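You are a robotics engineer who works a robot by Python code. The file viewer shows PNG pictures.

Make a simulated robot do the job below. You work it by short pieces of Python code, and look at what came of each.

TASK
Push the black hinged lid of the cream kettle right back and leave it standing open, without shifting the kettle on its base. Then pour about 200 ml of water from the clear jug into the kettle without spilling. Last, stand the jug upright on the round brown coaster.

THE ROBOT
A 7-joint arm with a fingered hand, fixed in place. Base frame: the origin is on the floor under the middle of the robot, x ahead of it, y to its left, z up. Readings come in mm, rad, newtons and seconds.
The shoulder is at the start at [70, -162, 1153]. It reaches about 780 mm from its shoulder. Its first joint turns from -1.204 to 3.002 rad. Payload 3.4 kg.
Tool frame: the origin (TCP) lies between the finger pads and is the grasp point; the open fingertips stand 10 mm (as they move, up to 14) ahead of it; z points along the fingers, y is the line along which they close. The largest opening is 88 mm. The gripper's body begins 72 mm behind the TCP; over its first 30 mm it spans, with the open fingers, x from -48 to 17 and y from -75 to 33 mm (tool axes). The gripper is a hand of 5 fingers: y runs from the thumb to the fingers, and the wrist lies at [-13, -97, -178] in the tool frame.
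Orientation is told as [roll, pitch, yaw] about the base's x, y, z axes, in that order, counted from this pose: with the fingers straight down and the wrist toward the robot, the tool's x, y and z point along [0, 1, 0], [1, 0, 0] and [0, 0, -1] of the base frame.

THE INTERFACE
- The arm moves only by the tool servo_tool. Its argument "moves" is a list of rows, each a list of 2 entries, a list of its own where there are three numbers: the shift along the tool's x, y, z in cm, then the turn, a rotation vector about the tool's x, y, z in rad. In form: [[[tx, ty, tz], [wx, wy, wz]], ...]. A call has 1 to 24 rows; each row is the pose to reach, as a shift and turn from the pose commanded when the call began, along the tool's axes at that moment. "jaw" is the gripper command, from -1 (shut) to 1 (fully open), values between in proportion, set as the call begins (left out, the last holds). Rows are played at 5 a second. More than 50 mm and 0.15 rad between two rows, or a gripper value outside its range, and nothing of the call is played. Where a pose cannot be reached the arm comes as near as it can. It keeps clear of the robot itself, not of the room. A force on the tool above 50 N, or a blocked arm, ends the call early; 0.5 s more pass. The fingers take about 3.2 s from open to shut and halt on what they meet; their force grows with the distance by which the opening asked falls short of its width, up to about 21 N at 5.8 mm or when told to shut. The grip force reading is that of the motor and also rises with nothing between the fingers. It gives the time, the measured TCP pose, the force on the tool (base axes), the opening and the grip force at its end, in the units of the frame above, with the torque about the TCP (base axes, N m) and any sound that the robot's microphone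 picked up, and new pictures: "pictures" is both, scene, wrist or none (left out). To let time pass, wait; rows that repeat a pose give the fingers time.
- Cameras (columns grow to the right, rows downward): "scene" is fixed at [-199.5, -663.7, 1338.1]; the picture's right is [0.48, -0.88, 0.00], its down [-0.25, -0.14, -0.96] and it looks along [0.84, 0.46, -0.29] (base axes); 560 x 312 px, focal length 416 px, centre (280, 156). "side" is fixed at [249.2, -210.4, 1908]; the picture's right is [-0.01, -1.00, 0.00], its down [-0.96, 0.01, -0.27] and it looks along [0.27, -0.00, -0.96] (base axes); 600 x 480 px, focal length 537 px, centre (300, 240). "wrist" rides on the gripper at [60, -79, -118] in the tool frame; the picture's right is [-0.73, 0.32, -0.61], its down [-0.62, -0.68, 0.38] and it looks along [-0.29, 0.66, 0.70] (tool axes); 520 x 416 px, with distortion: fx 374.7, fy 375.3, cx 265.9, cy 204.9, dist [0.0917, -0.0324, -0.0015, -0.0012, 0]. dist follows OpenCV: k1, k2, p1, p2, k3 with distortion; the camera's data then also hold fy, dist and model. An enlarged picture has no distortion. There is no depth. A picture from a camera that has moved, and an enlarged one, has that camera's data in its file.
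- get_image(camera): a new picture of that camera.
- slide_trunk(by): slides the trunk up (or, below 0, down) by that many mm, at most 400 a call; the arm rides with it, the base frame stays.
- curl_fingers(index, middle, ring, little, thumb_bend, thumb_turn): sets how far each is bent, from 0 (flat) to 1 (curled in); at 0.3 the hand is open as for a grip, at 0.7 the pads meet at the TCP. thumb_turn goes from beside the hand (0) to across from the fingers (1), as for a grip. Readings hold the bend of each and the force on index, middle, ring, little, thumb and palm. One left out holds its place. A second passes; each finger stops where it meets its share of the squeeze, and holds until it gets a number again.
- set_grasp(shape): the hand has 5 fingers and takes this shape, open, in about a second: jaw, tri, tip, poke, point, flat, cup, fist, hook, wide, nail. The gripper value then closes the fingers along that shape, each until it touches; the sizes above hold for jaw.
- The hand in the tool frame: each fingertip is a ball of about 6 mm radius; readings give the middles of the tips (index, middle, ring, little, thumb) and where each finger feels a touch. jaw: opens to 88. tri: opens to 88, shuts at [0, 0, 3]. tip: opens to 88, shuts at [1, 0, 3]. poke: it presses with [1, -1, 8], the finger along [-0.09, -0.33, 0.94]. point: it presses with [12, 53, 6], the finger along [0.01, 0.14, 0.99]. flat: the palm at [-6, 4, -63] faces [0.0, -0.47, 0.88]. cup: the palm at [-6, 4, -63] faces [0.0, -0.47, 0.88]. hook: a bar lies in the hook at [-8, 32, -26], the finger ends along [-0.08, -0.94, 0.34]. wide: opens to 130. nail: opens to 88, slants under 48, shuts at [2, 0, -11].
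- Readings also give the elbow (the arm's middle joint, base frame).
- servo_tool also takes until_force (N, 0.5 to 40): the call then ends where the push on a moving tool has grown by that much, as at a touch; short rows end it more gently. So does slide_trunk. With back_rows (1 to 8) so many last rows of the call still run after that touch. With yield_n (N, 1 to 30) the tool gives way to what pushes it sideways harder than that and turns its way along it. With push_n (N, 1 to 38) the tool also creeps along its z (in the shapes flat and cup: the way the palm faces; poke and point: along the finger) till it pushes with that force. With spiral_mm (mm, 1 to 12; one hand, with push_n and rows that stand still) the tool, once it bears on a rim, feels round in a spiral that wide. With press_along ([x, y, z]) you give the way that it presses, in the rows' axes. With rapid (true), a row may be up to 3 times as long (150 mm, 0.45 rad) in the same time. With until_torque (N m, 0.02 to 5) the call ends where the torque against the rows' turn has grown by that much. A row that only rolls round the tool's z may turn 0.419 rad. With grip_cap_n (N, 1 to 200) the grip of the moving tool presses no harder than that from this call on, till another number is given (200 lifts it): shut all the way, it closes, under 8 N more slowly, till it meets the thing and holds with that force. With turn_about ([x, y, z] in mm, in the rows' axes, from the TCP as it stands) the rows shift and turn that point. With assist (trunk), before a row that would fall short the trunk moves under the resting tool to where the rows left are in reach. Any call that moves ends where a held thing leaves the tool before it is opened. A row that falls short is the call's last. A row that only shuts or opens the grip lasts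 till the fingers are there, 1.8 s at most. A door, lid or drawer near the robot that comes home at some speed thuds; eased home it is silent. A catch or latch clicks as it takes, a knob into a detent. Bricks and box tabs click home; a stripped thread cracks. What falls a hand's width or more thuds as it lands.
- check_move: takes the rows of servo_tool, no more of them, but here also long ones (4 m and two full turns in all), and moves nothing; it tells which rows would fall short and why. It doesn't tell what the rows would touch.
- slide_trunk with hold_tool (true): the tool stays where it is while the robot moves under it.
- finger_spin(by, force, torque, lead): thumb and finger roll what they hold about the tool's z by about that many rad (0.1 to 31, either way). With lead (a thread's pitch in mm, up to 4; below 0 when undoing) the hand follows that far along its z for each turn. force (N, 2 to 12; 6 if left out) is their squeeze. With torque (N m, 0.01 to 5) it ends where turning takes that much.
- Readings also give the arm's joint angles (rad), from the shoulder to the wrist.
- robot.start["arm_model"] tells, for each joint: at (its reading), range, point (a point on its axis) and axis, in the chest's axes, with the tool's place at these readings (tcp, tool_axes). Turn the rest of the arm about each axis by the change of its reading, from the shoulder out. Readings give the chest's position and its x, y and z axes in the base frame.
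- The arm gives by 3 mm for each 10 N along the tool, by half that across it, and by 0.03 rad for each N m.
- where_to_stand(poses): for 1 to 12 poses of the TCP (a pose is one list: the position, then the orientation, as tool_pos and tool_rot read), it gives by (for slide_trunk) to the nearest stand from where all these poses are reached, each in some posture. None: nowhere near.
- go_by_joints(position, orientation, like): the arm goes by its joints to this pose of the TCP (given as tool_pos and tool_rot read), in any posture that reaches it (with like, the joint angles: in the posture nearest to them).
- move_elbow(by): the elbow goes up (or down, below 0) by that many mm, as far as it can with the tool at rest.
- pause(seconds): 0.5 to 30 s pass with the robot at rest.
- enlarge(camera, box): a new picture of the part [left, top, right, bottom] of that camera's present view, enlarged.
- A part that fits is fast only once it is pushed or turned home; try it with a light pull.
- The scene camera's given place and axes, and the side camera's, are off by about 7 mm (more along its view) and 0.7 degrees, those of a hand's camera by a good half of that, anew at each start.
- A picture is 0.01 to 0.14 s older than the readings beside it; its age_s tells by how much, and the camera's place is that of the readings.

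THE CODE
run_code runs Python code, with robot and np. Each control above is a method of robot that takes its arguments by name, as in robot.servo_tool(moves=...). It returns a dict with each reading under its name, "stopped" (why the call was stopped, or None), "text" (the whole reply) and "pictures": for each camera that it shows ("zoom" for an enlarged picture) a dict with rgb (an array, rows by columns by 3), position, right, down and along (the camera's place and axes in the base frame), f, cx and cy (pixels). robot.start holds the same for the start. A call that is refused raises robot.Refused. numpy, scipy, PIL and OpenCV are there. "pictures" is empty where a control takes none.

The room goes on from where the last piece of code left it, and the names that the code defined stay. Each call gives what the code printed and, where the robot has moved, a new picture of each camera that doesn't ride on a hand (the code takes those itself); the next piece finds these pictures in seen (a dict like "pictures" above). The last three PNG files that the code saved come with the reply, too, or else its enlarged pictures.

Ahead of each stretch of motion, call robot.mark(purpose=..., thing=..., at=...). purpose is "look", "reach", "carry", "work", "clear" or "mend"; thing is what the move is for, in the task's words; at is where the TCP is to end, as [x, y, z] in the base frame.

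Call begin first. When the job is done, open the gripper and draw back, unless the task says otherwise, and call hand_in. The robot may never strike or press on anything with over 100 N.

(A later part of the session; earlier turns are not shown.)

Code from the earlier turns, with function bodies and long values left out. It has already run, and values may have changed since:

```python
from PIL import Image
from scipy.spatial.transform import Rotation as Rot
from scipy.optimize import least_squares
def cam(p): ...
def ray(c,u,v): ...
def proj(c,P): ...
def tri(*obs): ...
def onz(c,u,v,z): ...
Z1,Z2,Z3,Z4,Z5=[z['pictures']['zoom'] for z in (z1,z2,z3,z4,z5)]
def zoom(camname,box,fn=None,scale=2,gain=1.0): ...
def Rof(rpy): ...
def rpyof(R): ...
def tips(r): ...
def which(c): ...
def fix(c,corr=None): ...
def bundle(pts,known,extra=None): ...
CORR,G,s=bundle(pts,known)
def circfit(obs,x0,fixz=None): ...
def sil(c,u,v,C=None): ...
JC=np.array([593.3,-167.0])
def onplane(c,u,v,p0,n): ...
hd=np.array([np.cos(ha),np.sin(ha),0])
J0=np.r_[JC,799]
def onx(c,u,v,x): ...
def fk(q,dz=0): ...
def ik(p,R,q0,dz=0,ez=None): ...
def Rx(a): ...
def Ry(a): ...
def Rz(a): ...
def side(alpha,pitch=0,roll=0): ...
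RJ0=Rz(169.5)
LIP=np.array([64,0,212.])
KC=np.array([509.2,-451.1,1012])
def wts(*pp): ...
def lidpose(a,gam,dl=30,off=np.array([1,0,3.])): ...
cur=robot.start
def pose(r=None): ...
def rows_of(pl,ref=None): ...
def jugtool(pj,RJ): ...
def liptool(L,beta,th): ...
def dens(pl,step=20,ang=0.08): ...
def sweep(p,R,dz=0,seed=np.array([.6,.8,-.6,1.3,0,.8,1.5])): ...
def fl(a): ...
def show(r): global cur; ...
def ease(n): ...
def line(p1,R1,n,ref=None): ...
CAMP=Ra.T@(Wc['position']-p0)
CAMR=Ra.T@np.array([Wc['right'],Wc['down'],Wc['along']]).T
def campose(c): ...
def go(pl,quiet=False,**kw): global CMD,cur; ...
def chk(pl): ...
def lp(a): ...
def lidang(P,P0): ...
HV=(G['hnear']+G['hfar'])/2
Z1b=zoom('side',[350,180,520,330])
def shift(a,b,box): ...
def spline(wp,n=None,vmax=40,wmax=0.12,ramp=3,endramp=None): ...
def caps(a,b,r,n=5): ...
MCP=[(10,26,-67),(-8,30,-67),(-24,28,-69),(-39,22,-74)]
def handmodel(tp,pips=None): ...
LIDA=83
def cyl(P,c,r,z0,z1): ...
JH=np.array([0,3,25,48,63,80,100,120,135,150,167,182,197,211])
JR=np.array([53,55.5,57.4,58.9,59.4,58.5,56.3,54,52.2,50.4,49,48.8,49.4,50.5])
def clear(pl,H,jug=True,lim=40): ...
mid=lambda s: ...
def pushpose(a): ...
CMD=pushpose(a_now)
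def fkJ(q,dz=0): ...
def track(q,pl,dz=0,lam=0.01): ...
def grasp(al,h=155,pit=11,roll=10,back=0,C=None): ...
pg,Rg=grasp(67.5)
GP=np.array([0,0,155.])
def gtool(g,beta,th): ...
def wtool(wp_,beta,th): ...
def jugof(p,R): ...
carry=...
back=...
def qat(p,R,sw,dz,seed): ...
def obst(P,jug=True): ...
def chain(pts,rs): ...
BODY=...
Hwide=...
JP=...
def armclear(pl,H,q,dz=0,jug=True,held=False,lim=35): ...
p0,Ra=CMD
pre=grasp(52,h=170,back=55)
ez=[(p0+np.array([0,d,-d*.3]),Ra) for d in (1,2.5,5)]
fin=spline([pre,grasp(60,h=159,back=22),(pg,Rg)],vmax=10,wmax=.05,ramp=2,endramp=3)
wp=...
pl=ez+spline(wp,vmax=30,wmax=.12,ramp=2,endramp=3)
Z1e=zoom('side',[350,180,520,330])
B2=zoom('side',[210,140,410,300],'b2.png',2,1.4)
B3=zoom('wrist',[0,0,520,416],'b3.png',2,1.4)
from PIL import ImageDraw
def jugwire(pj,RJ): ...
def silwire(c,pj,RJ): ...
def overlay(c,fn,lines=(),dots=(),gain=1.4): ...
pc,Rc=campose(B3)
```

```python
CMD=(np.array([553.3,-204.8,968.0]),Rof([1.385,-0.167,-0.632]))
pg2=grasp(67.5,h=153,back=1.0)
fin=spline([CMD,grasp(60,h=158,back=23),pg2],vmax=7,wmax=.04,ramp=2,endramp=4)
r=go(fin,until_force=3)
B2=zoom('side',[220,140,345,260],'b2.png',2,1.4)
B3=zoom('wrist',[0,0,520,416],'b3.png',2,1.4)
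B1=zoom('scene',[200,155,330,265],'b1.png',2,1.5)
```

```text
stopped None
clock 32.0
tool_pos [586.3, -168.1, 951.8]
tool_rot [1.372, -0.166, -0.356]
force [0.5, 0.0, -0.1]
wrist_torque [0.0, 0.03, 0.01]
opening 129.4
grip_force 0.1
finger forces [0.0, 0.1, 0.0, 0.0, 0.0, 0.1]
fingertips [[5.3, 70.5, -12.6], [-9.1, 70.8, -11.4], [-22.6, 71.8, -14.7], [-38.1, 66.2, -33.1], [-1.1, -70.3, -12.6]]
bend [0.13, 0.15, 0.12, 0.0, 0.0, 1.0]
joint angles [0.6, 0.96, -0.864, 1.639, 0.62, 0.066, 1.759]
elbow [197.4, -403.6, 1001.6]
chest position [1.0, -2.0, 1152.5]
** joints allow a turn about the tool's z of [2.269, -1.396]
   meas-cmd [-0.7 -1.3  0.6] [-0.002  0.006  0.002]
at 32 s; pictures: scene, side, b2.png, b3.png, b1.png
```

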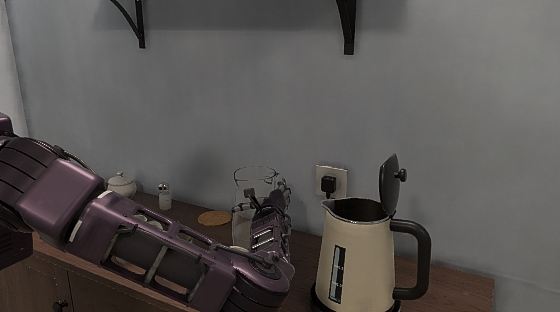

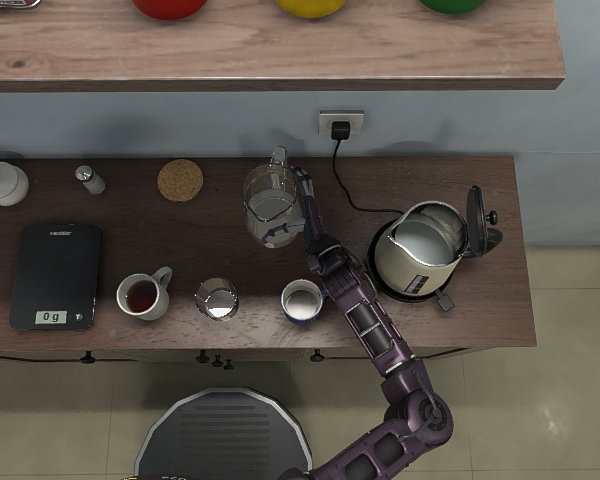

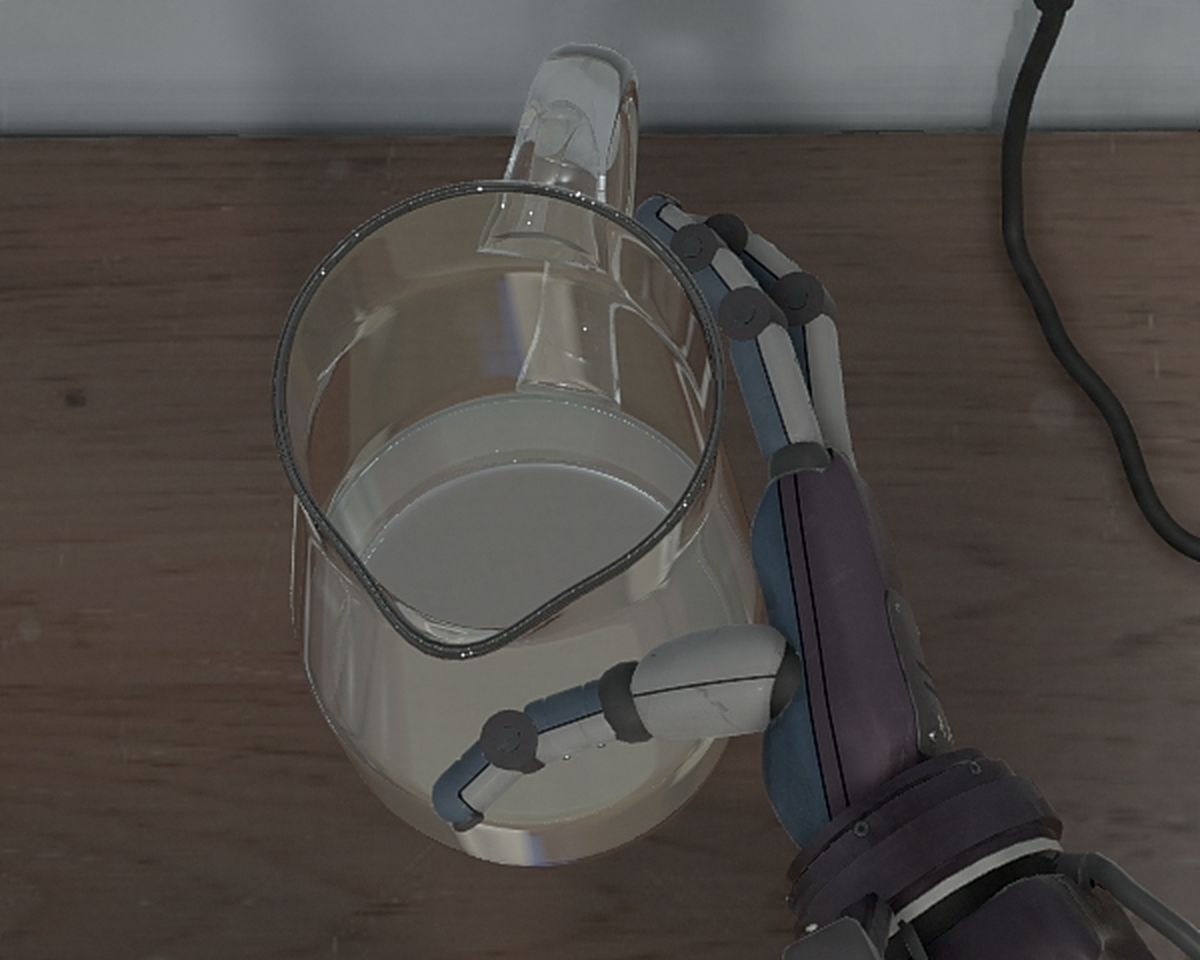

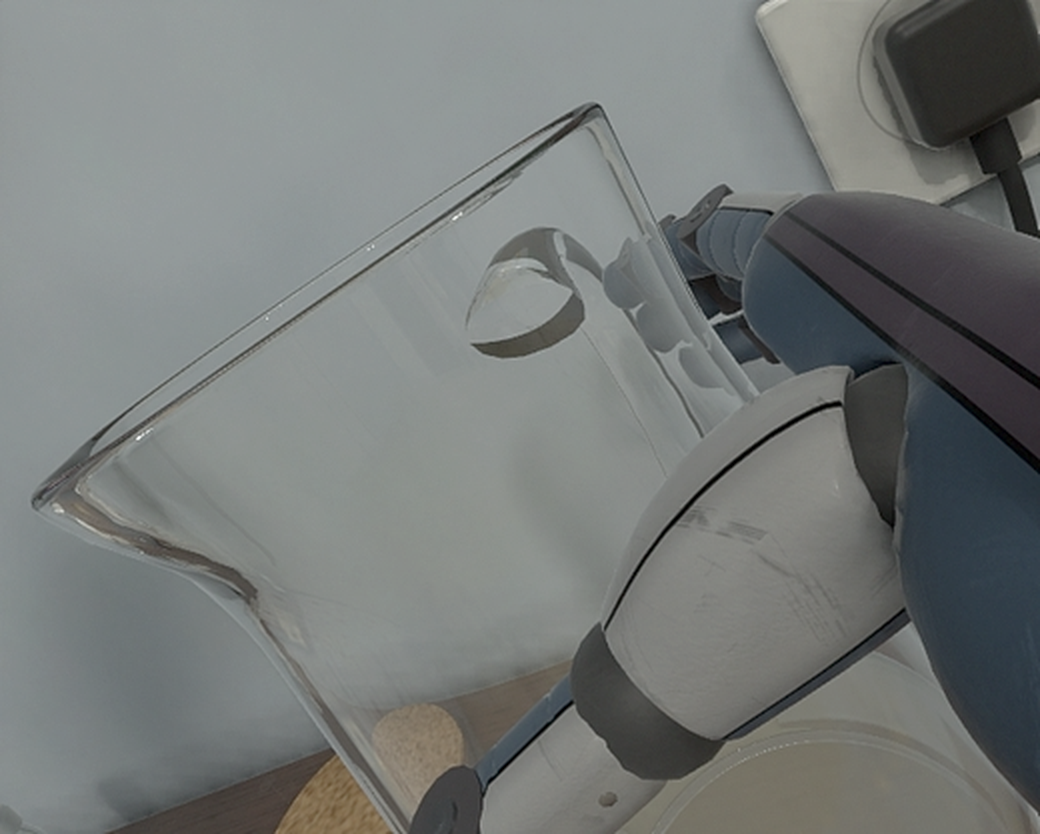

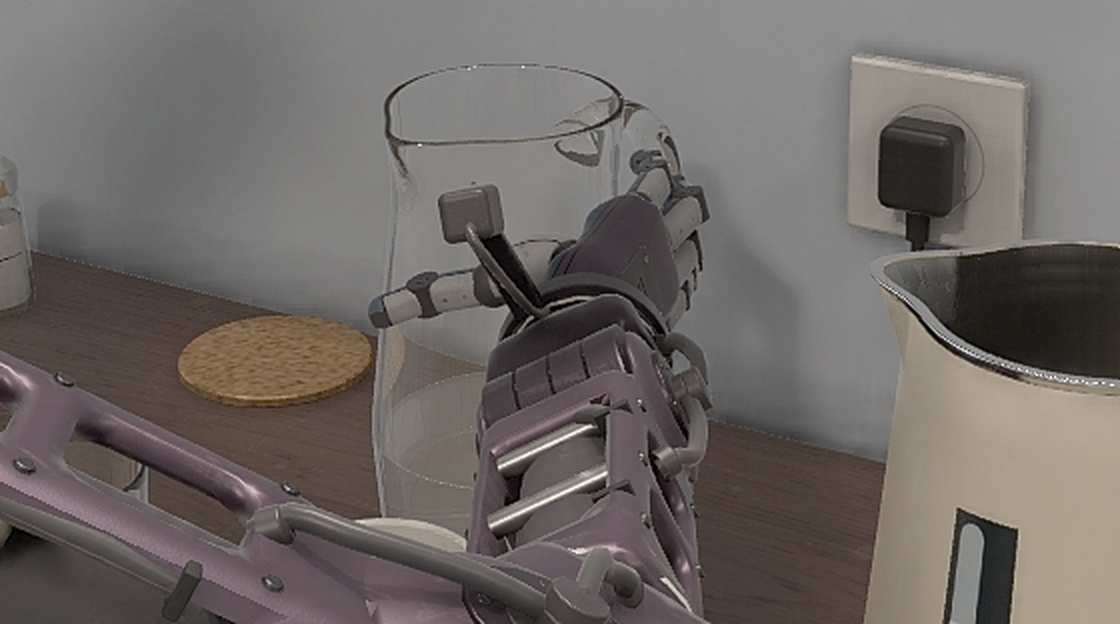

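```python
def ring(h,pj=J0,RJ=RJ0,n=90):
    a=np.linspace(0,2*np.pi,n);r=np.interp(h,JH,JR);return pj+np.c_[r*np.cos(a),r*np.sin(a),np.full_like(a,h)]@RJ.T
B2=zoom('side',[232,160,332,255])
overlay(B2,'o2.png',[ring(150)],list(ring(172,n=45))+list(CMD[0]+np.array(cur['fingertips'])@CMD[1].T))
pc,Rc=campose(B3);print(pc,CMD[0])
overlay(B3,'o3.png',jugwire(J0,RJ0)+silwire(fix(B3),J0,RJ0),list(pc+np.array(cur['fingertips'])@Rc.T)+[G['sockTL'],G['sockBL']])
WB0=B3
```

```text
[ 586.918 -170.43   950.996] [ 587.007 -166.753  951.168]
at 32 s; pictures: o2.png, o3.png
```

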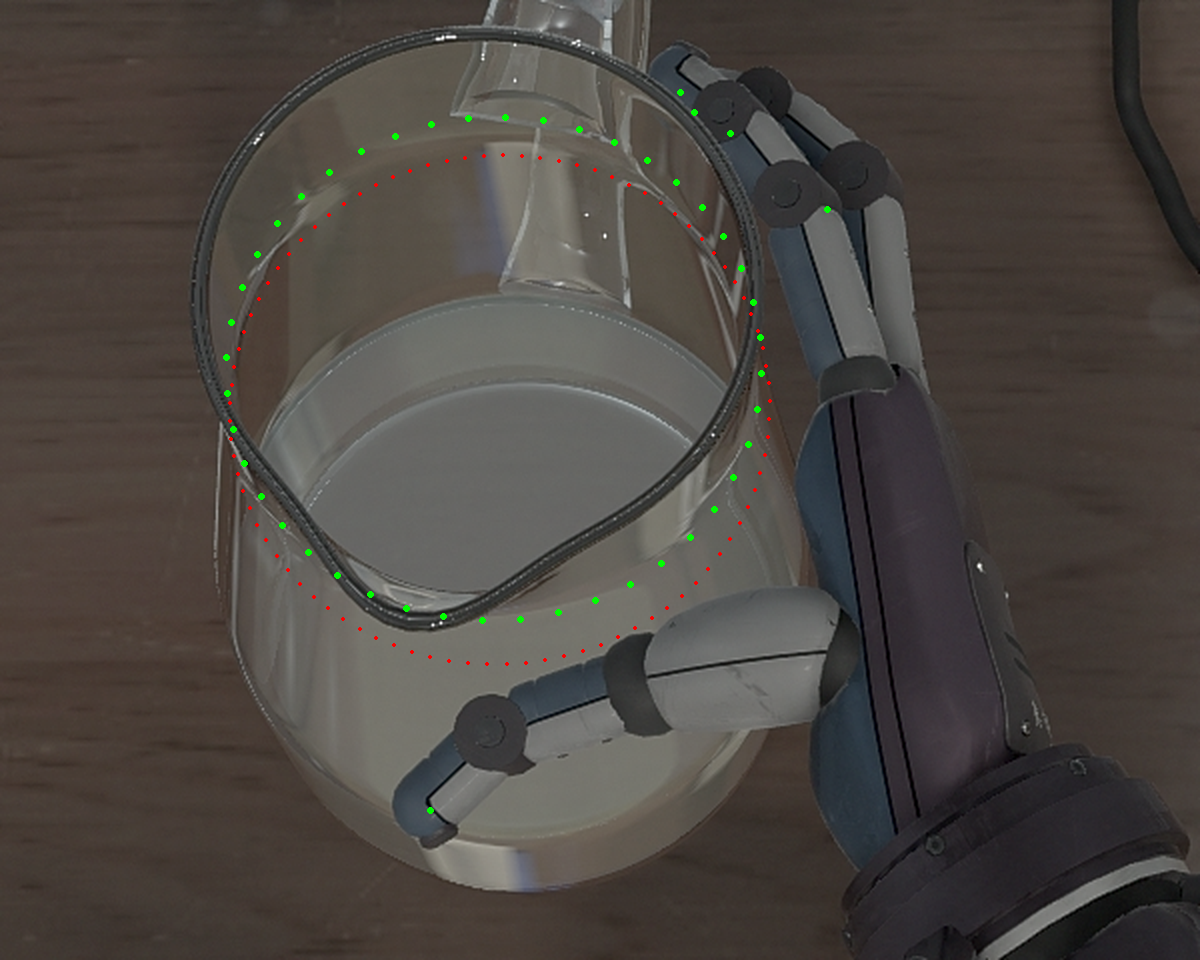

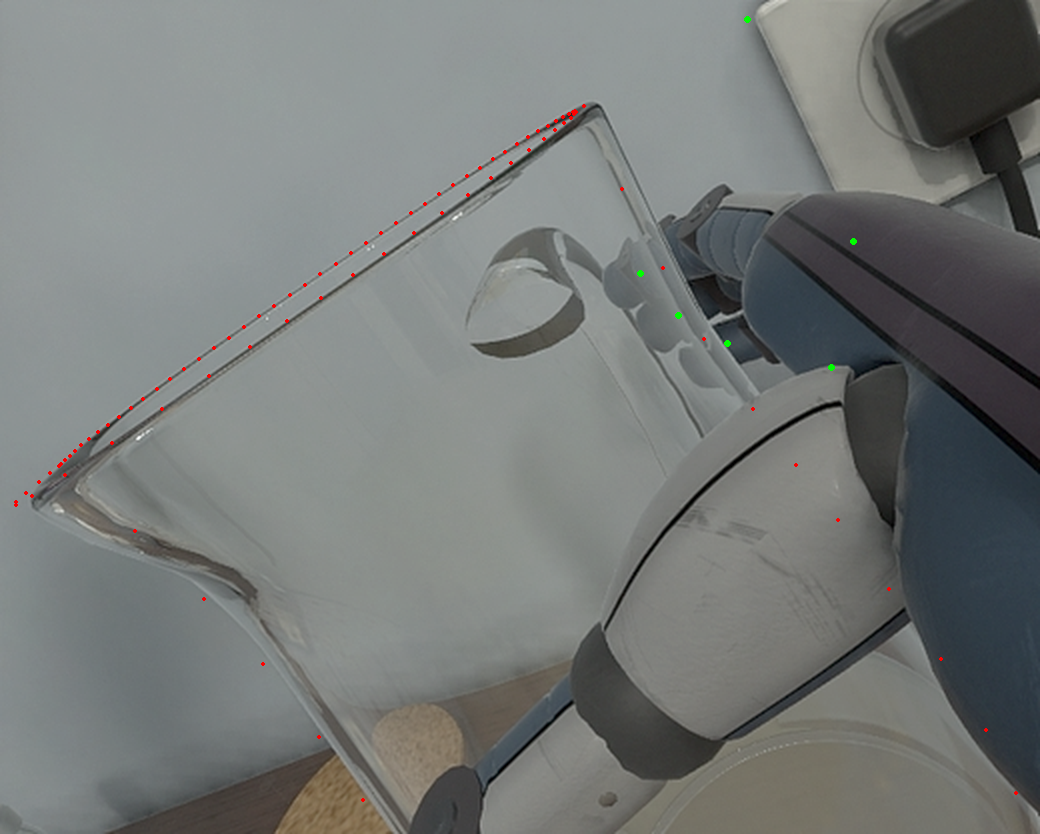

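```python
p0,Ra=CMD
tg=(p0+Ra@np.array([0,-2.5,0]),Ra)
r=go([tg]*8,jaw=-1,grip_cap_n=200)
B2=zoom('side',[232,160,332,255])
overlay(B2,'o2.png',[ring(150)]+jugwire(J0,RJ0),[])
B3=zoom('wrist',[0,0,520,416],'b3.png',2,1.4)
```

```text
stopped None
clock 34.0
tool_pos [584.9, -168.0, 949.6]
tool_rot [1.373, -0.167, -0.357]
force [2.1, -3.0, -0.1]
wrist_torque [-0.04, -0.01, -0.04]
opening 105.9
grip_force 0.0
finger forces [0.2, 0.9, 0.1, 1.4, 0.0, 0.0]
fingertips [[4.7, 62.3, -5.0], [-8.8, 59.3, -1.7], [-23.2, 58.5, -3.5], [-35.3, 50.6, -18.2], [-0.4, -54.0, -0.4]]
bend [0.22, 0.24, 0.24, 0.25, 0.07, 0.99]
joint angles [0.583, 0.96, -0.846, 1.649, 0.618, 0.059, 1.752]
elbow [192.1, -399.3, 998.6]
chest position [1.2, -2.4, 1152.5]
** mean force [1.1, -1.25, 0.44]
** touch [None, [-9.4, 54.2, -1.6], None, [-36.6, 44.0, -20.7], None]
** joints allow a turn about the tool's z of [2.269, -1.396]
   meas-cmd [ 0.2 -2.1 -1.1] [-0.001  0.005  0.002]
at 34 s; pictures: scene, side, o2.png, b3.png
```

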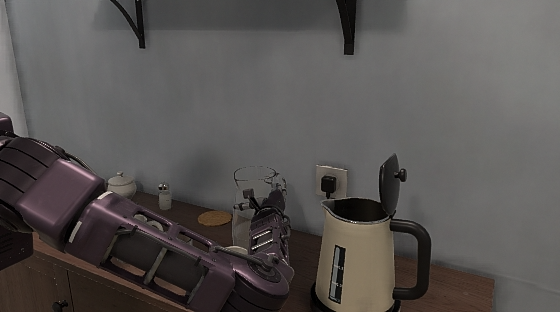

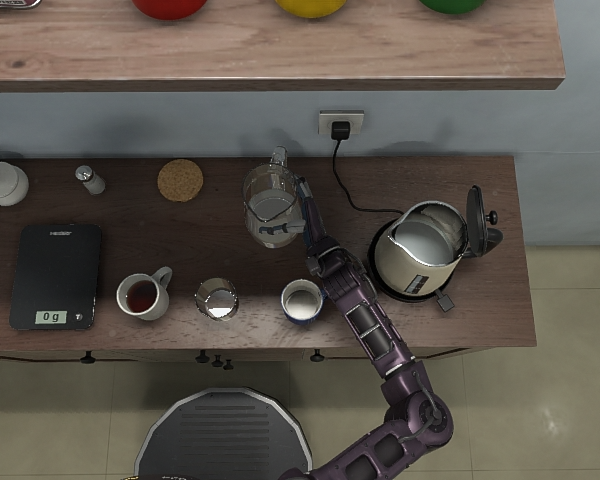

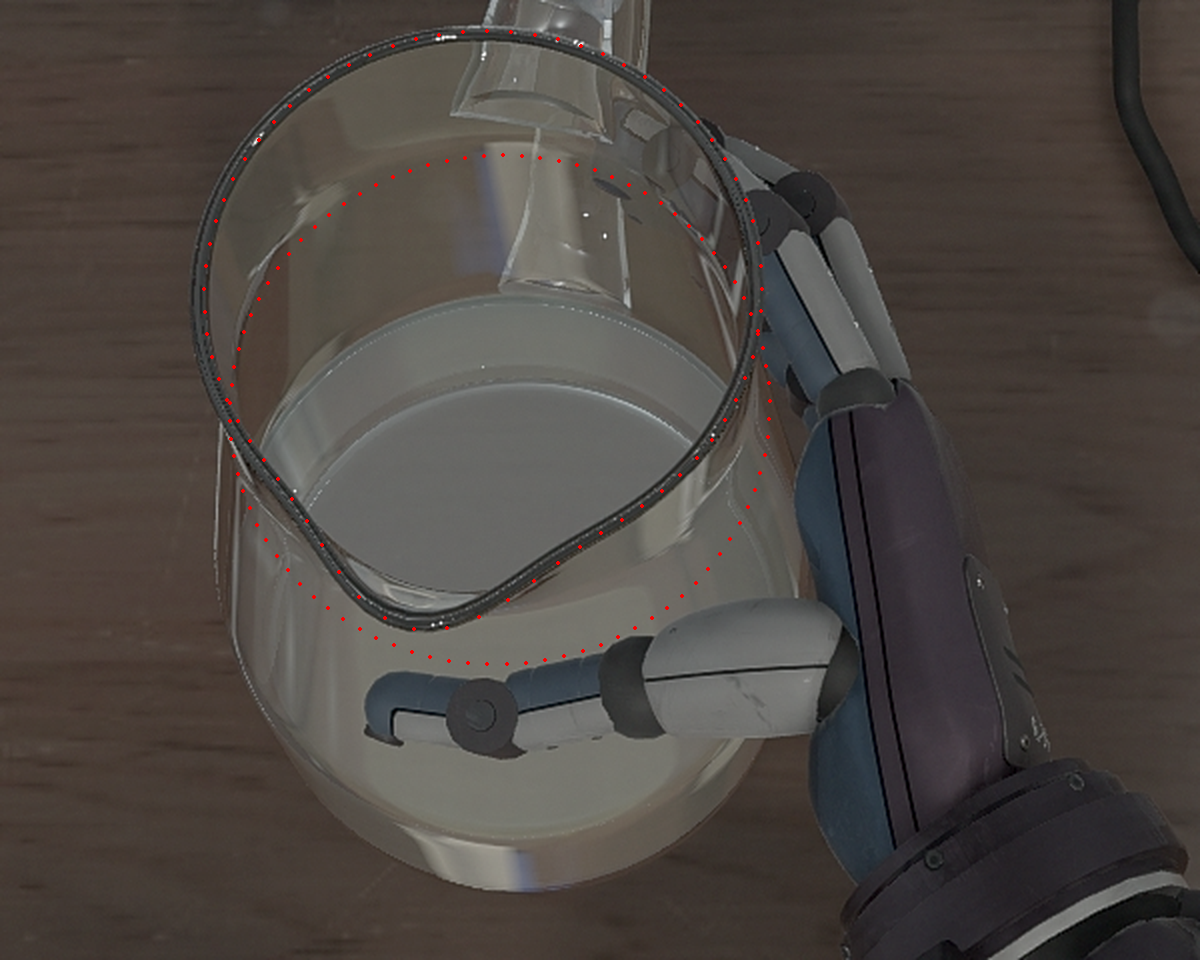

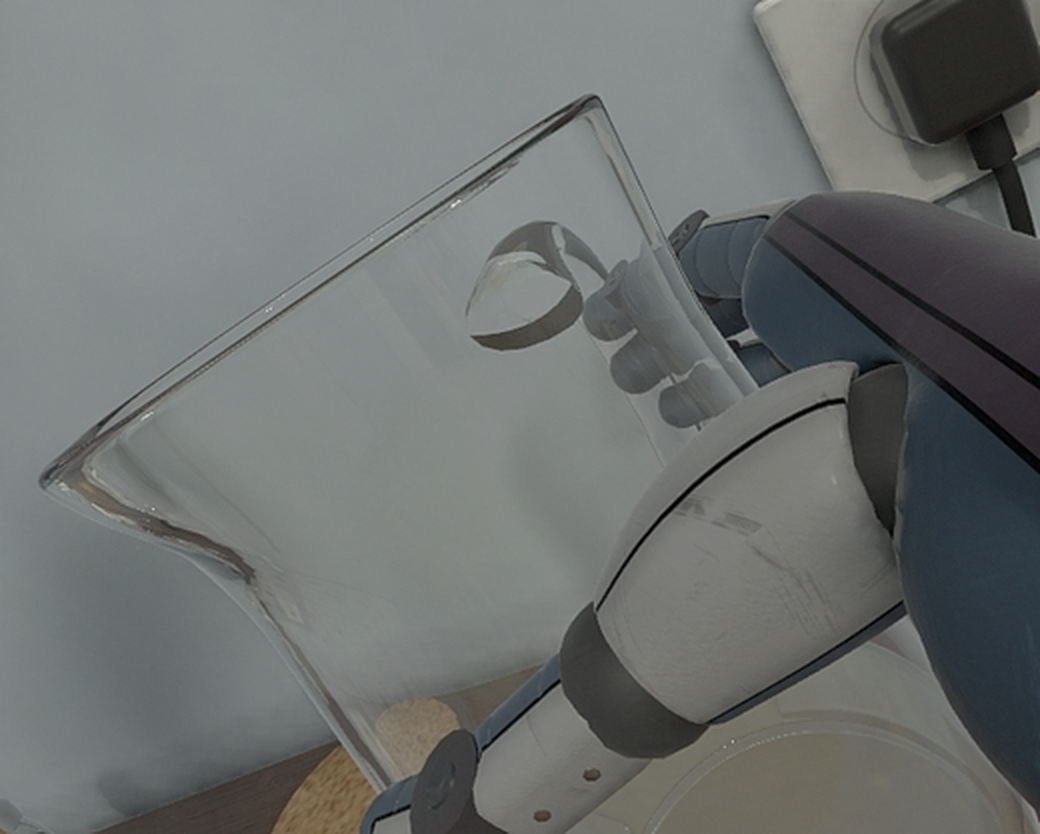

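```python
r=robot.pause(seconds=1.0);show(r)
B2=zoom('side',[232,160,332,255])
overlay(B2,'o2.png',[ring(150)]+jugwire(J0,RJ0),[])
B3=zoom('wrist',[0,0,520,416],'b3.png',2,1.4)
```

```text
stopped None
clock 35.2
tool_pos [585.4, -166.5, 950.8]
tool_rot [1.376, -0.167, -0.36]
force [-0.2, 0.0, -0.4]
wrist_torque [0.02, 0.03, -0.08]
opening 106.2
grip_force 20.7
finger forces [9.8, 6.0, 2.6, 0.1, 17.9, 0.1]
fingertips [[4.6, 58.9, -4.4], [-9.2, 58.2, -2.4], [-23.2, 58.5, -3.5], [-35.6, 52.0, -18.7], [0.3, -48.1, 0.7]]
bend [0.24, 0.25, 0.24, 0.23, 0.16, 0.99]
joint angles [0.578, 0.958, -0.84, 1.651, 0.618, 0.056, 1.751]
elbow [192.8, -399.9, 999.2]
chest position [0.9, -2.1, 1152.5]
** mean force [0.14, -1.08, 0.14]
** touch [[4.6, 55.9, -9.3], [-9.2, 55.5, -1.9], [-23.3, 54.3, -4.8], None, [-0.2, -44.3, -2.8]]
at 35 s; pictures: scene, side, o2.png, b3.png
```

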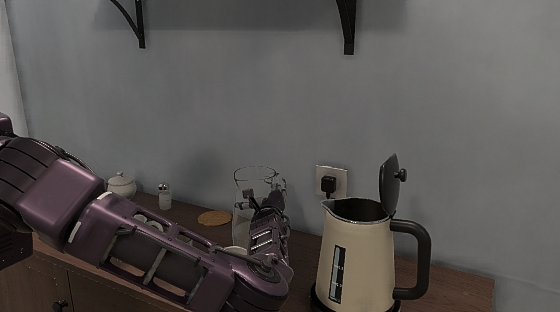

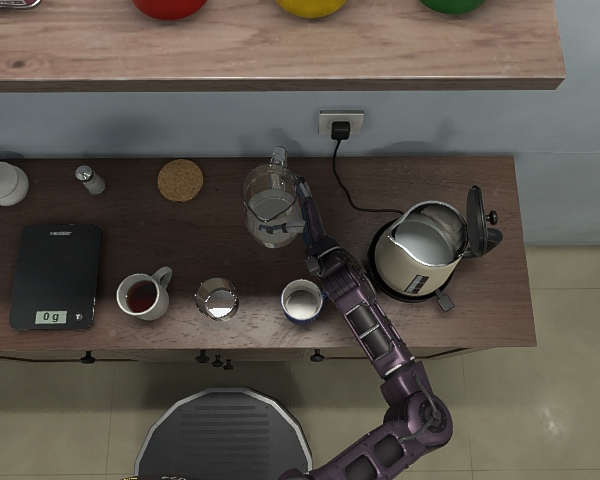

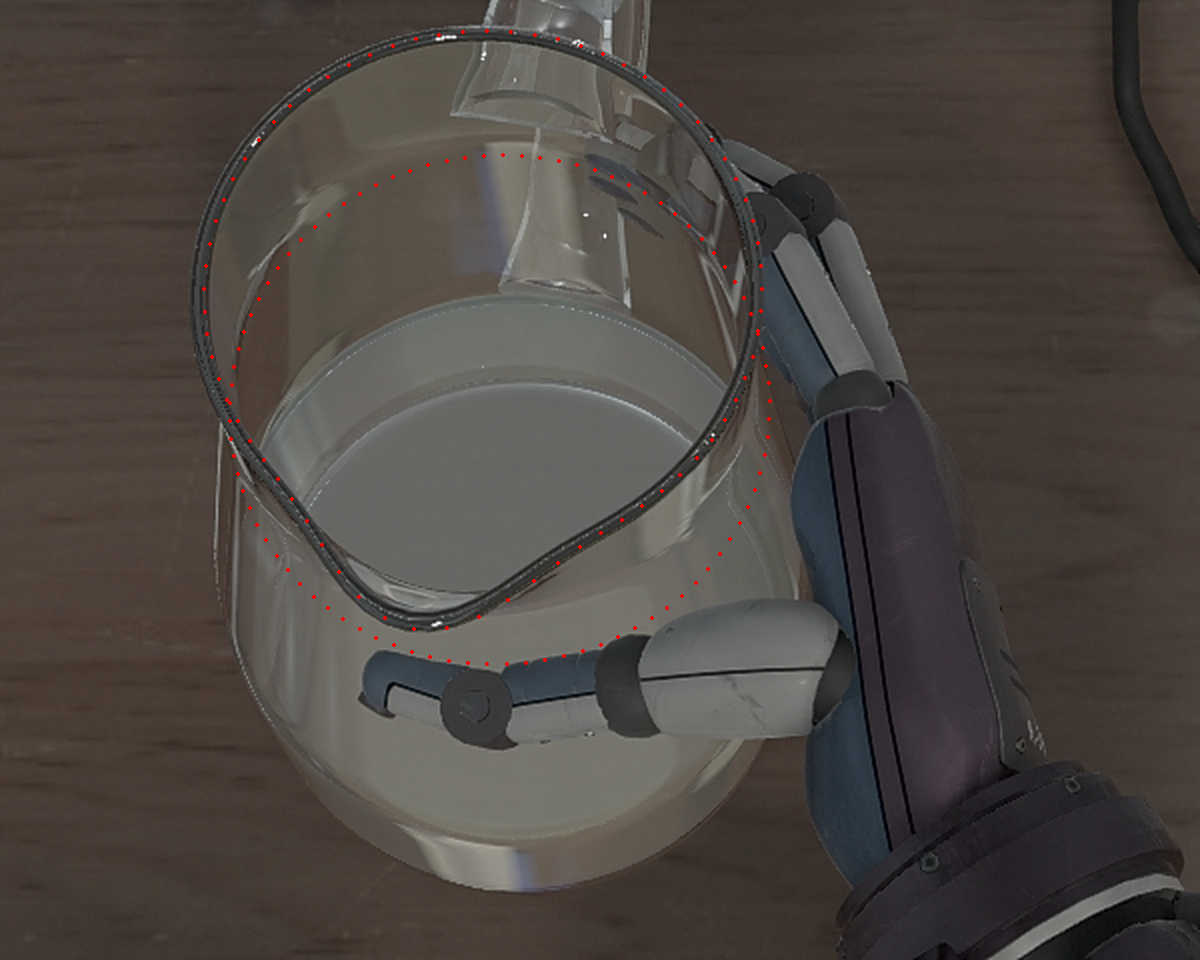

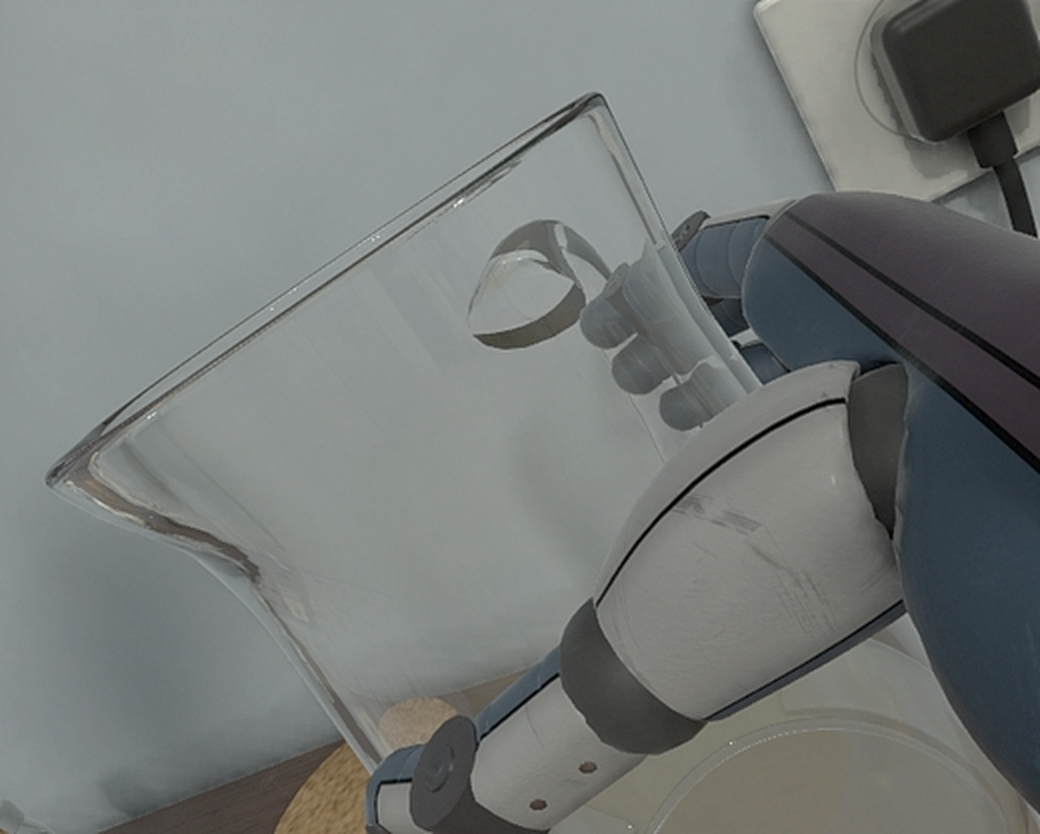

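```python
WB0=B3
pg=np.array([585.0,-166.6,950.6]);Rg=Rof([1.374,-0.167,-0.358]);CMD=(pg,Rg)
Rrel=RJ0.T@Rg;prel=RJ0.T@(pg-J0)
robot.mark(purpose='carry',thing='clear jug',at=[415.,-440.,1085.])
r=go([(pg+[0,0,z],Rg) for z in (1.5,4,8,12,15,16,16,16,16,16)])
def slip(ref=None,fn='b3.png'):
    ref=WB0 if ref is None else ref
    z=zoom('wrist',[0,0,520,416],fn,2,1.4)
    print('slip px: spout',np.round(shift(ref,z,(0,200,100,300))[0],1),'rim',np.round(shift(ref,z,(255,20,335,100))[0],1),'handle',np.round(shift(ref,z,(222,100,296,185))[0],1))
    return z
WB1=slip()
B1=zoom('scene',[200,145,330,265],'b1.png',2,1.5)
```

```text
stopped None
clock 38.3
tool_pos [585.6, -166.7, 967.2]
tool_rot [1.37, -0.166, -0.356]
force [-0.4, 0.0, -13.5]
wrist_torque [0.13, 0.18, 0.01]
opening 101.6
grip_force 21.3
finger forces [8.5, 5.9, 4.6, 0.5, 17.6, 0.0]
fingertips [[1.3, 57.6, -3.8], [-11.7, 57.4, -1.6], [-24.5, 57.6, -4.3], [-36.7, 53.4, -19.6], [-2.7, -47.9, 0.8]]
bend [0.26, 0.25, 0.25, 0.22, 0.38, 0.99]
joint angles [0.6, 0.984, -0.834, 1.696, 0.634, 0.016, 1.763]
elbow [189.3, -408.2, 1008.4]
chest position [2.4, -2.6, 1152.1]
** mean force [0.09, 0.0, -13.14]
** touch [[4.7, 55.0, -4.7], [-11.2, 53.0, -0.9], [-25.6, 52.9, -4.0], [-37.0, 45.8, -21.3], [-1.4, -44.0, -3.3]]
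** joints allow a turn about the tool's z of [2.269, -1.396]
   meas-cmd [ 0.6 -0.1  0.6] [-0.003  0.002  0.001]
slip px: spout [18.1 34.8] rim [-14.1  23.4] handle [-0.2 18.2]
at 38 s; pictures: scene, side, b3.png, b1.png
```

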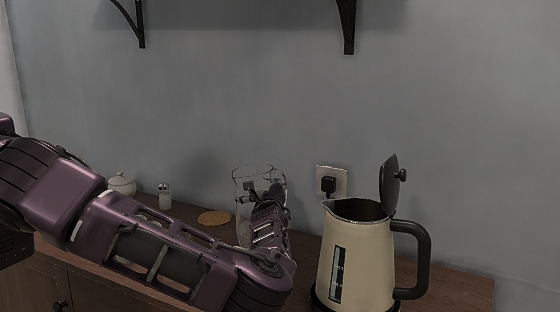

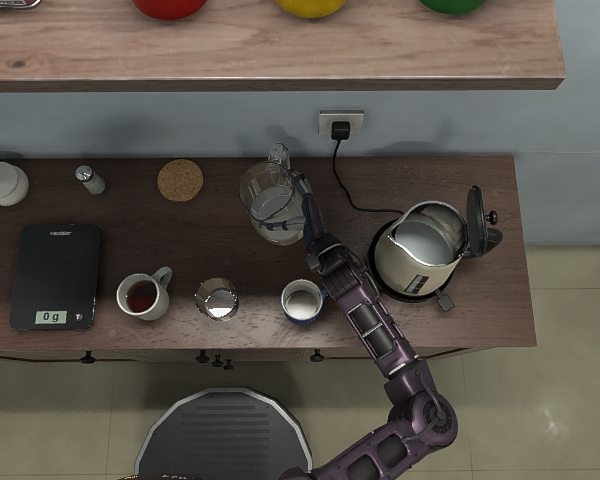

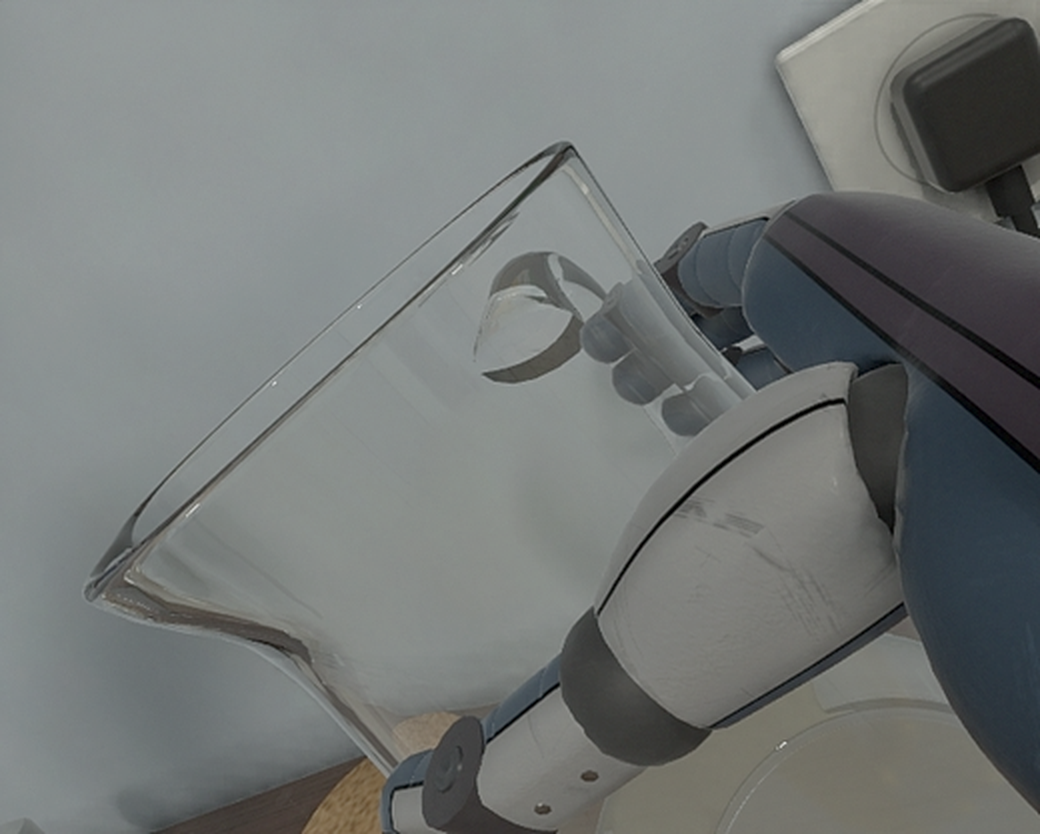

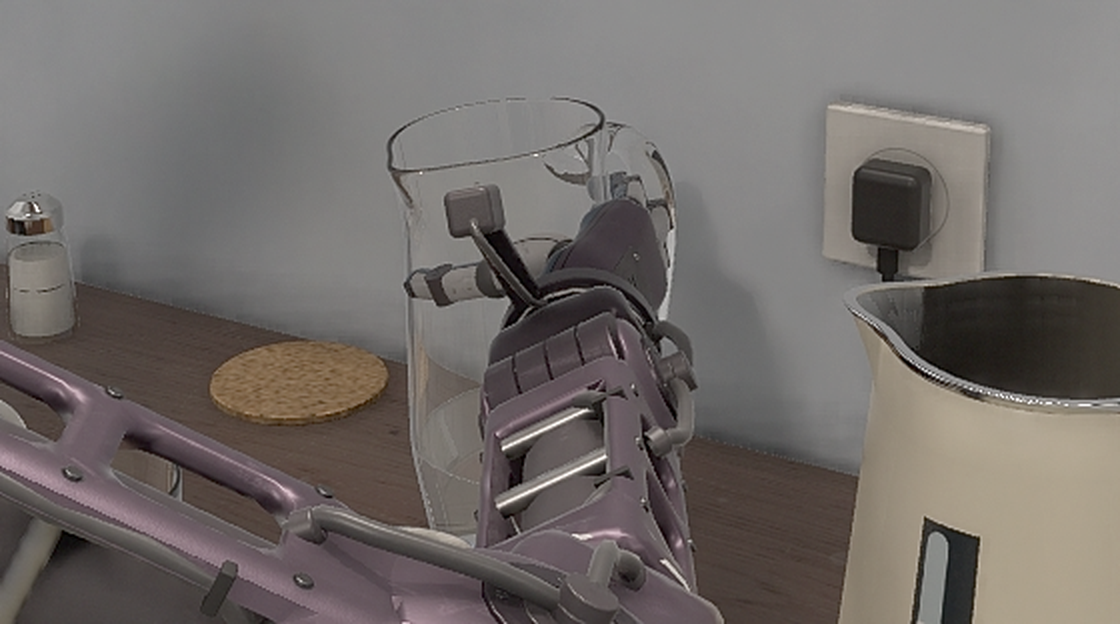

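```python
B2=zoom('side',[215,140,340,260],'b2.png',2,1.4)
WB2=slip(WB1,'b3b.png')
B1b=zoom('scene',[215,220,308,272],'b1b.png',2,1.7)
```

```text
slip px: spout [ 0.1 -0. ] rim [-0.  0.] handle [0.5 0. ]
at 38 s; pictures: b2.png, b3b.png, b1b.png
```

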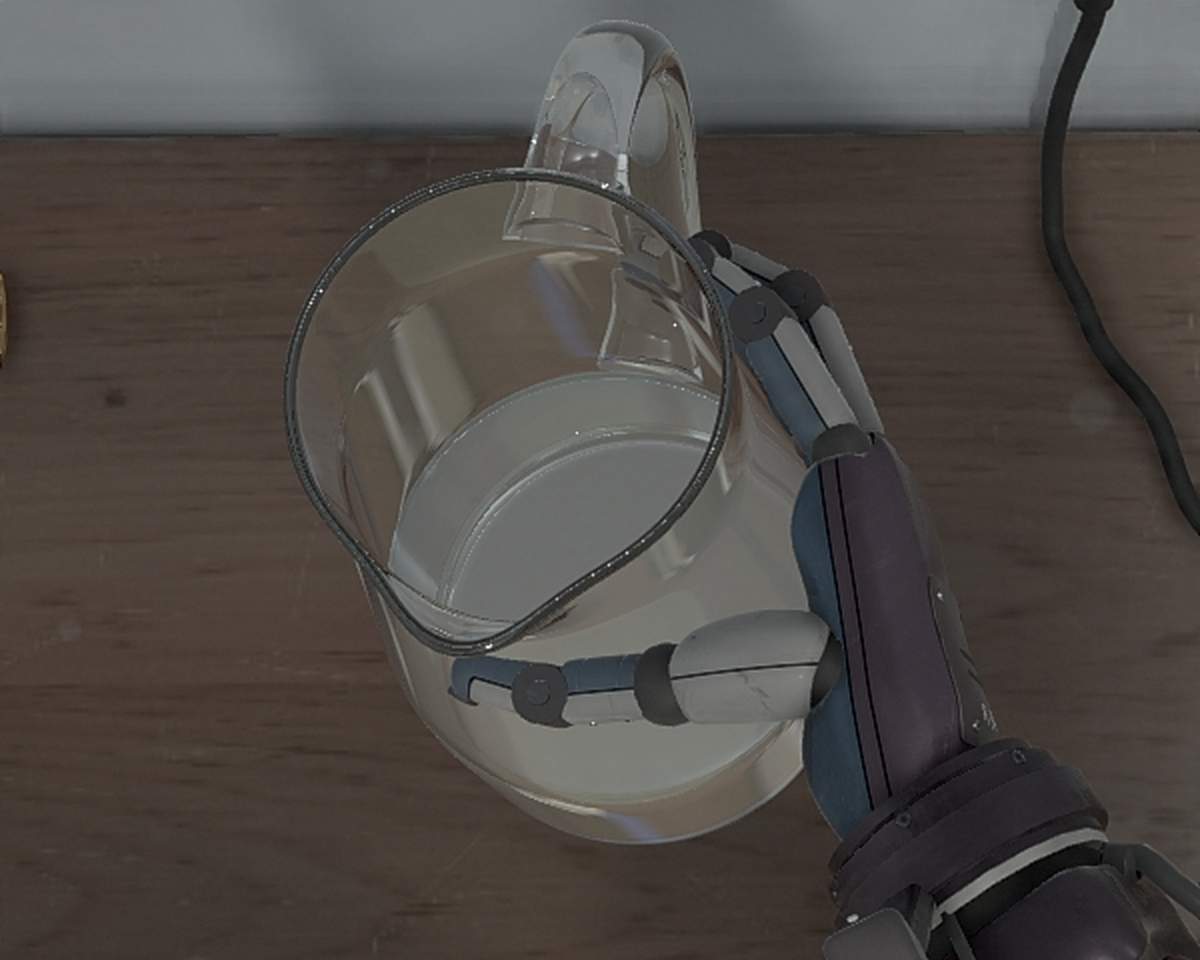

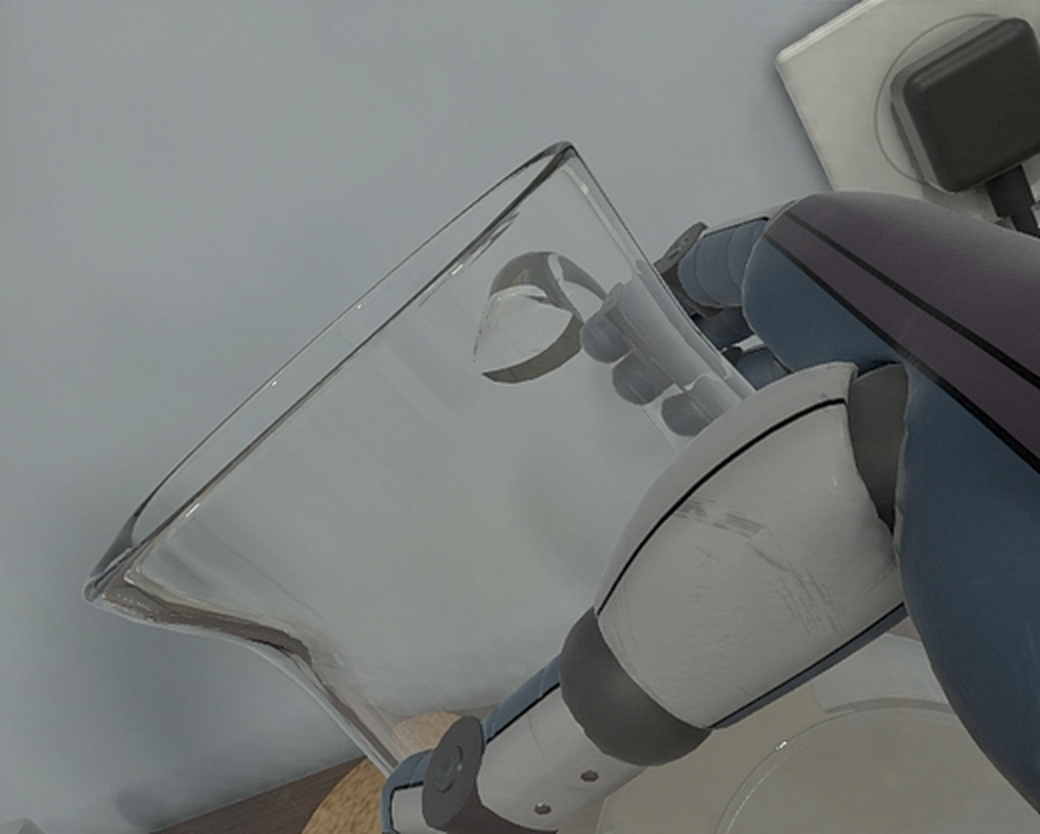

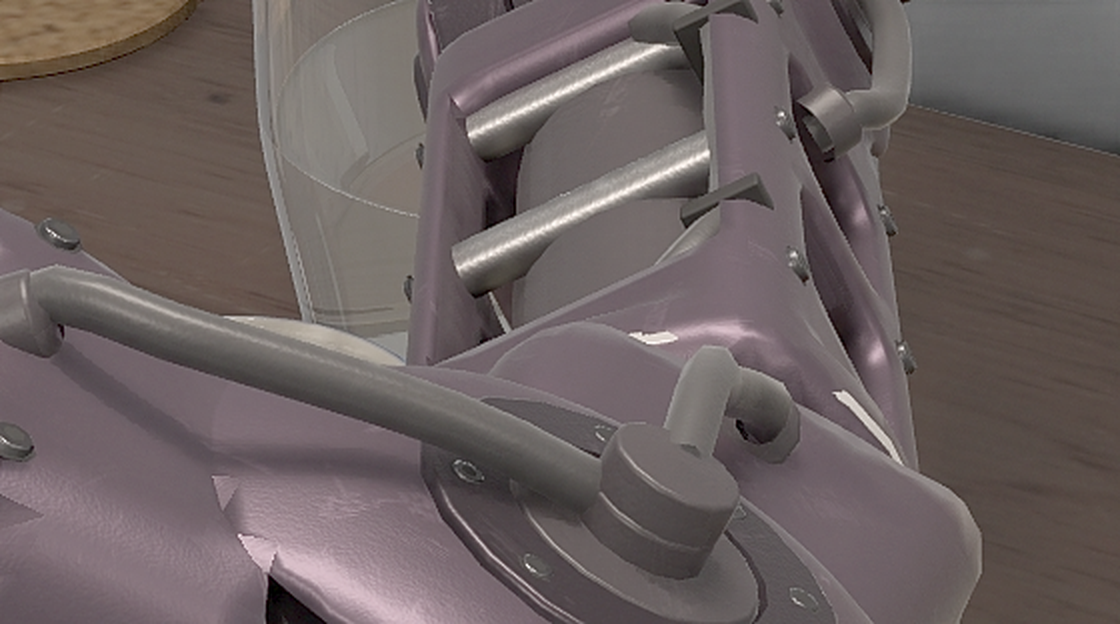

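```python
rp=[(357,400),(362,445),(380,490),(410,535),(440,572),(462,601),(485,630),(510,647),(540,653),(570,645),(600,629),(640,602),(690,571),(730,541),(765,505),(790,450)]
Q=np.array([RJ0.T@(onz(fix(Z4),u/2,v/2,1010.5)-J0) for u,v in rp]);print(np.c_[np.degrees(np.arctan2(Q[:,1],Q[:,0])),np.hypot(Q[:,0],Q[:,1])].round(1).tolist())
def rimcurve(n=720):
    a=np.linspace(-np.pi,np.pi,n);g=np.exp(-(a/0.33)**2)
    rr=49.0+14.6*g;return np.c_[rr*np.cos(a),rr*np.sin(a),211+0.7*g]
RIM=rimcurve()
def wcam(c,pr):
    d=dict(c);d['position']=pr[0]+pr[1]@CAMP;d['right'],d['down'],d['along']=(pr[1]@CAMR).T;return d
def fitjug(rimobs,silobs,pj,RJ,ptobs=()):
    def unpack(x):
        R=Rot.from_rotvec(x[3:]/100).as_matrix()@RJ;return pj+RJ@GP+x[:3]-R@GP,R
    def res(x):
        p,R=unpack(x);r=[]
        for c,pl in rimobs:
            f=fix(c);P=p+RIM@R.T;q=proj(f,P)*2;dep=(P-f['position'])@f['along']
            for u,v in pl:
                i=np.argmin(np.hypot(q[:-1,0]-u,q[:-1,1]-v));t=q[i+1]-q[i];t/=np.linalg.norm(t)
                r.append(((u-q[i,0])*t[1]-(v-q[i,1])*t[0])*dep[i]/c['f']/2)
        for c,pl in silobs:
            for u,v in pl:
                o,d=ray(fix(c),u/2,v/2);o=R.T@(o-p);d=R.T@d
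                t0=-(o[:2]@d[:2])/(d[:2]@d[:2]);P=o+(t0+np.linspace(-40,40,161))[:,None]*d
                r.append((np.hypot(P[:,0],P[:,1])-np.interp(P[:,2],JH,JR)).min())
        for c,X,u,v in ptobs:
            f=fix(c);P=p+R@X;r+=list((proj(f,P)[0]-[u/2,v/2])*((P-f['position'])@f['along'])/c['f'])
        return np.r_[r,x*0.01]
    s=least_squares(res,np.zeros(6)+1e-2,diff_step=None,x_scale=1,loss='soft_l1');p,R=unpack(s.x)
    return p,R,np.abs(s.fun).max(),s.fun.std()
def desc(pj,RJ,pr=None):
    pr=CMD if pr is None else pr
    ax=RJ[:,2];print('base',pj.round(1),'tilt',np.degrees(np.arccos(ax[2])).round(1),'toward',np.degrees(np.arctan2(ax[1],ax[0])).round(1),'lip',(pj+RJ@LIP).round(1),'lowest',(pj+JP[:,:3]@RJ.T)[:,2].min().round(1),'side-roll',np.degrees(np.arcsin(RJ[2,1])).round(1))
    print(' in tool: grip pt',(pr[1].T@(pj+RJ@GP-pr[0])).round(1),'axis',(pr[1].T@ax).round(3),'spout',(pr[1].T@RJ[:,0]).round(3))
    if cur.get('touch'):
        for t in cur['touch']:
            if t: 
                x=RJ.T@(pr[0]+pr[1]@t-pj);print('   touch az',np.degrees(np.arctan2(x[1],x[0])).round(),'r',np.hypot(*x[:2]).round(1),'h',x[2].round(1))
WB1c=wcam(WB1,CMD)
RJi=Rot.from_rotvec([-.1,-.07,0]).as_matrix()@RJ0
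pj,RJ,mx,sd=fitjug([(B2,[(289,400),(320,290),(395,212),(510,174),(605,187),(680,243),(720,320),(728,400),(705,470),(660,530),(580,588),(520,630),(475,650),(430,632),(385,585),(330,520),(300,460)]),
 (B1,[(391,150),(420,120),(480,101),(540,97),(590,104),(604,120),(580,139),(520,156),(440,170)])],
 [(WB1c,[(600,186),(630,234),(660,272),(700,326),(745,380),(285,668),(330,718),(370,770)]),(B1b,[(251,20),(255,100),(268,180),(285,255),(299,315)])],J0+[0,0,8]+RJ0@GP-RJi@GP,RJi)
print(mx,sd);desc(pj,RJ)
print('before');desc(J0,RJ0,(pg,Rg))
overlay(WB1c,'o3.png',jugwire(pj,RJ)+silwire(fix(WB1c),pj,RJ),[])
overlay(B2,'o2.png',jugwire(pj,RJ)+[ring(3,pj,RJ)],[])
```

```text
[[-76.6, 50.3], [-64.5, 50.7], [-51.6, 50.7], [-37.4, 51.2], [-25.6, 53.1], [-17.5, 56.2], [-10.2, 60.2], [-4.1, 62.3], [2.0, 62.4], [8.0, 60.0], [14.4, 56.5], [24.6, 51.8], [39.1, 49.2], [52.2, 48.7], [65.6, 49.0], [82.1, 48.2]]
2.416860711194481 0.7170297227303665
base [ 598.7 -184.5  807.5] tilt 7.0 toward 103.6 lip [ 529.4 -149.5 1014.9] lowest 801.1 side-roll 6.5
 in tool: grip pt [-5.7  7.5  5. ] axis [ 0.991  0.097 -0.094] spout [ 0.074 -0.972 -0.222]
   touch az 157.0 r 47.0 h 170.8
   touch az 160.0 r 46.2 h 154.5
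   touch az 155.0 r 48.3 h 140.5
   touch az 132.0 r 50.2 h 130.2
   touch az -4.0 r 52.3 h 155.0
before
base [ 593.3 -167.   799. ] tilt 0.0 toward 0.0 lip [ 530.4 -155.3 1011. ] lowest 799.0 side-roll 0.0
 in tool: grip pt [2.5 8.4 2.1] axis [ 0.967  0.166 -0.193] spout [ 0.127 -0.971 -0.203]
   touch az 162.0 r 45.8 h 166.2
   touch az 163.0 r 46.5 h 149.8
   touch az 157.0 r 49.6 h 136.4
   touch az 134.0 r 52.5 h 127.5
   touch az -3.0 r 51.5 h 143.6
at 38 s; pictures: o3.png, o2.png
```

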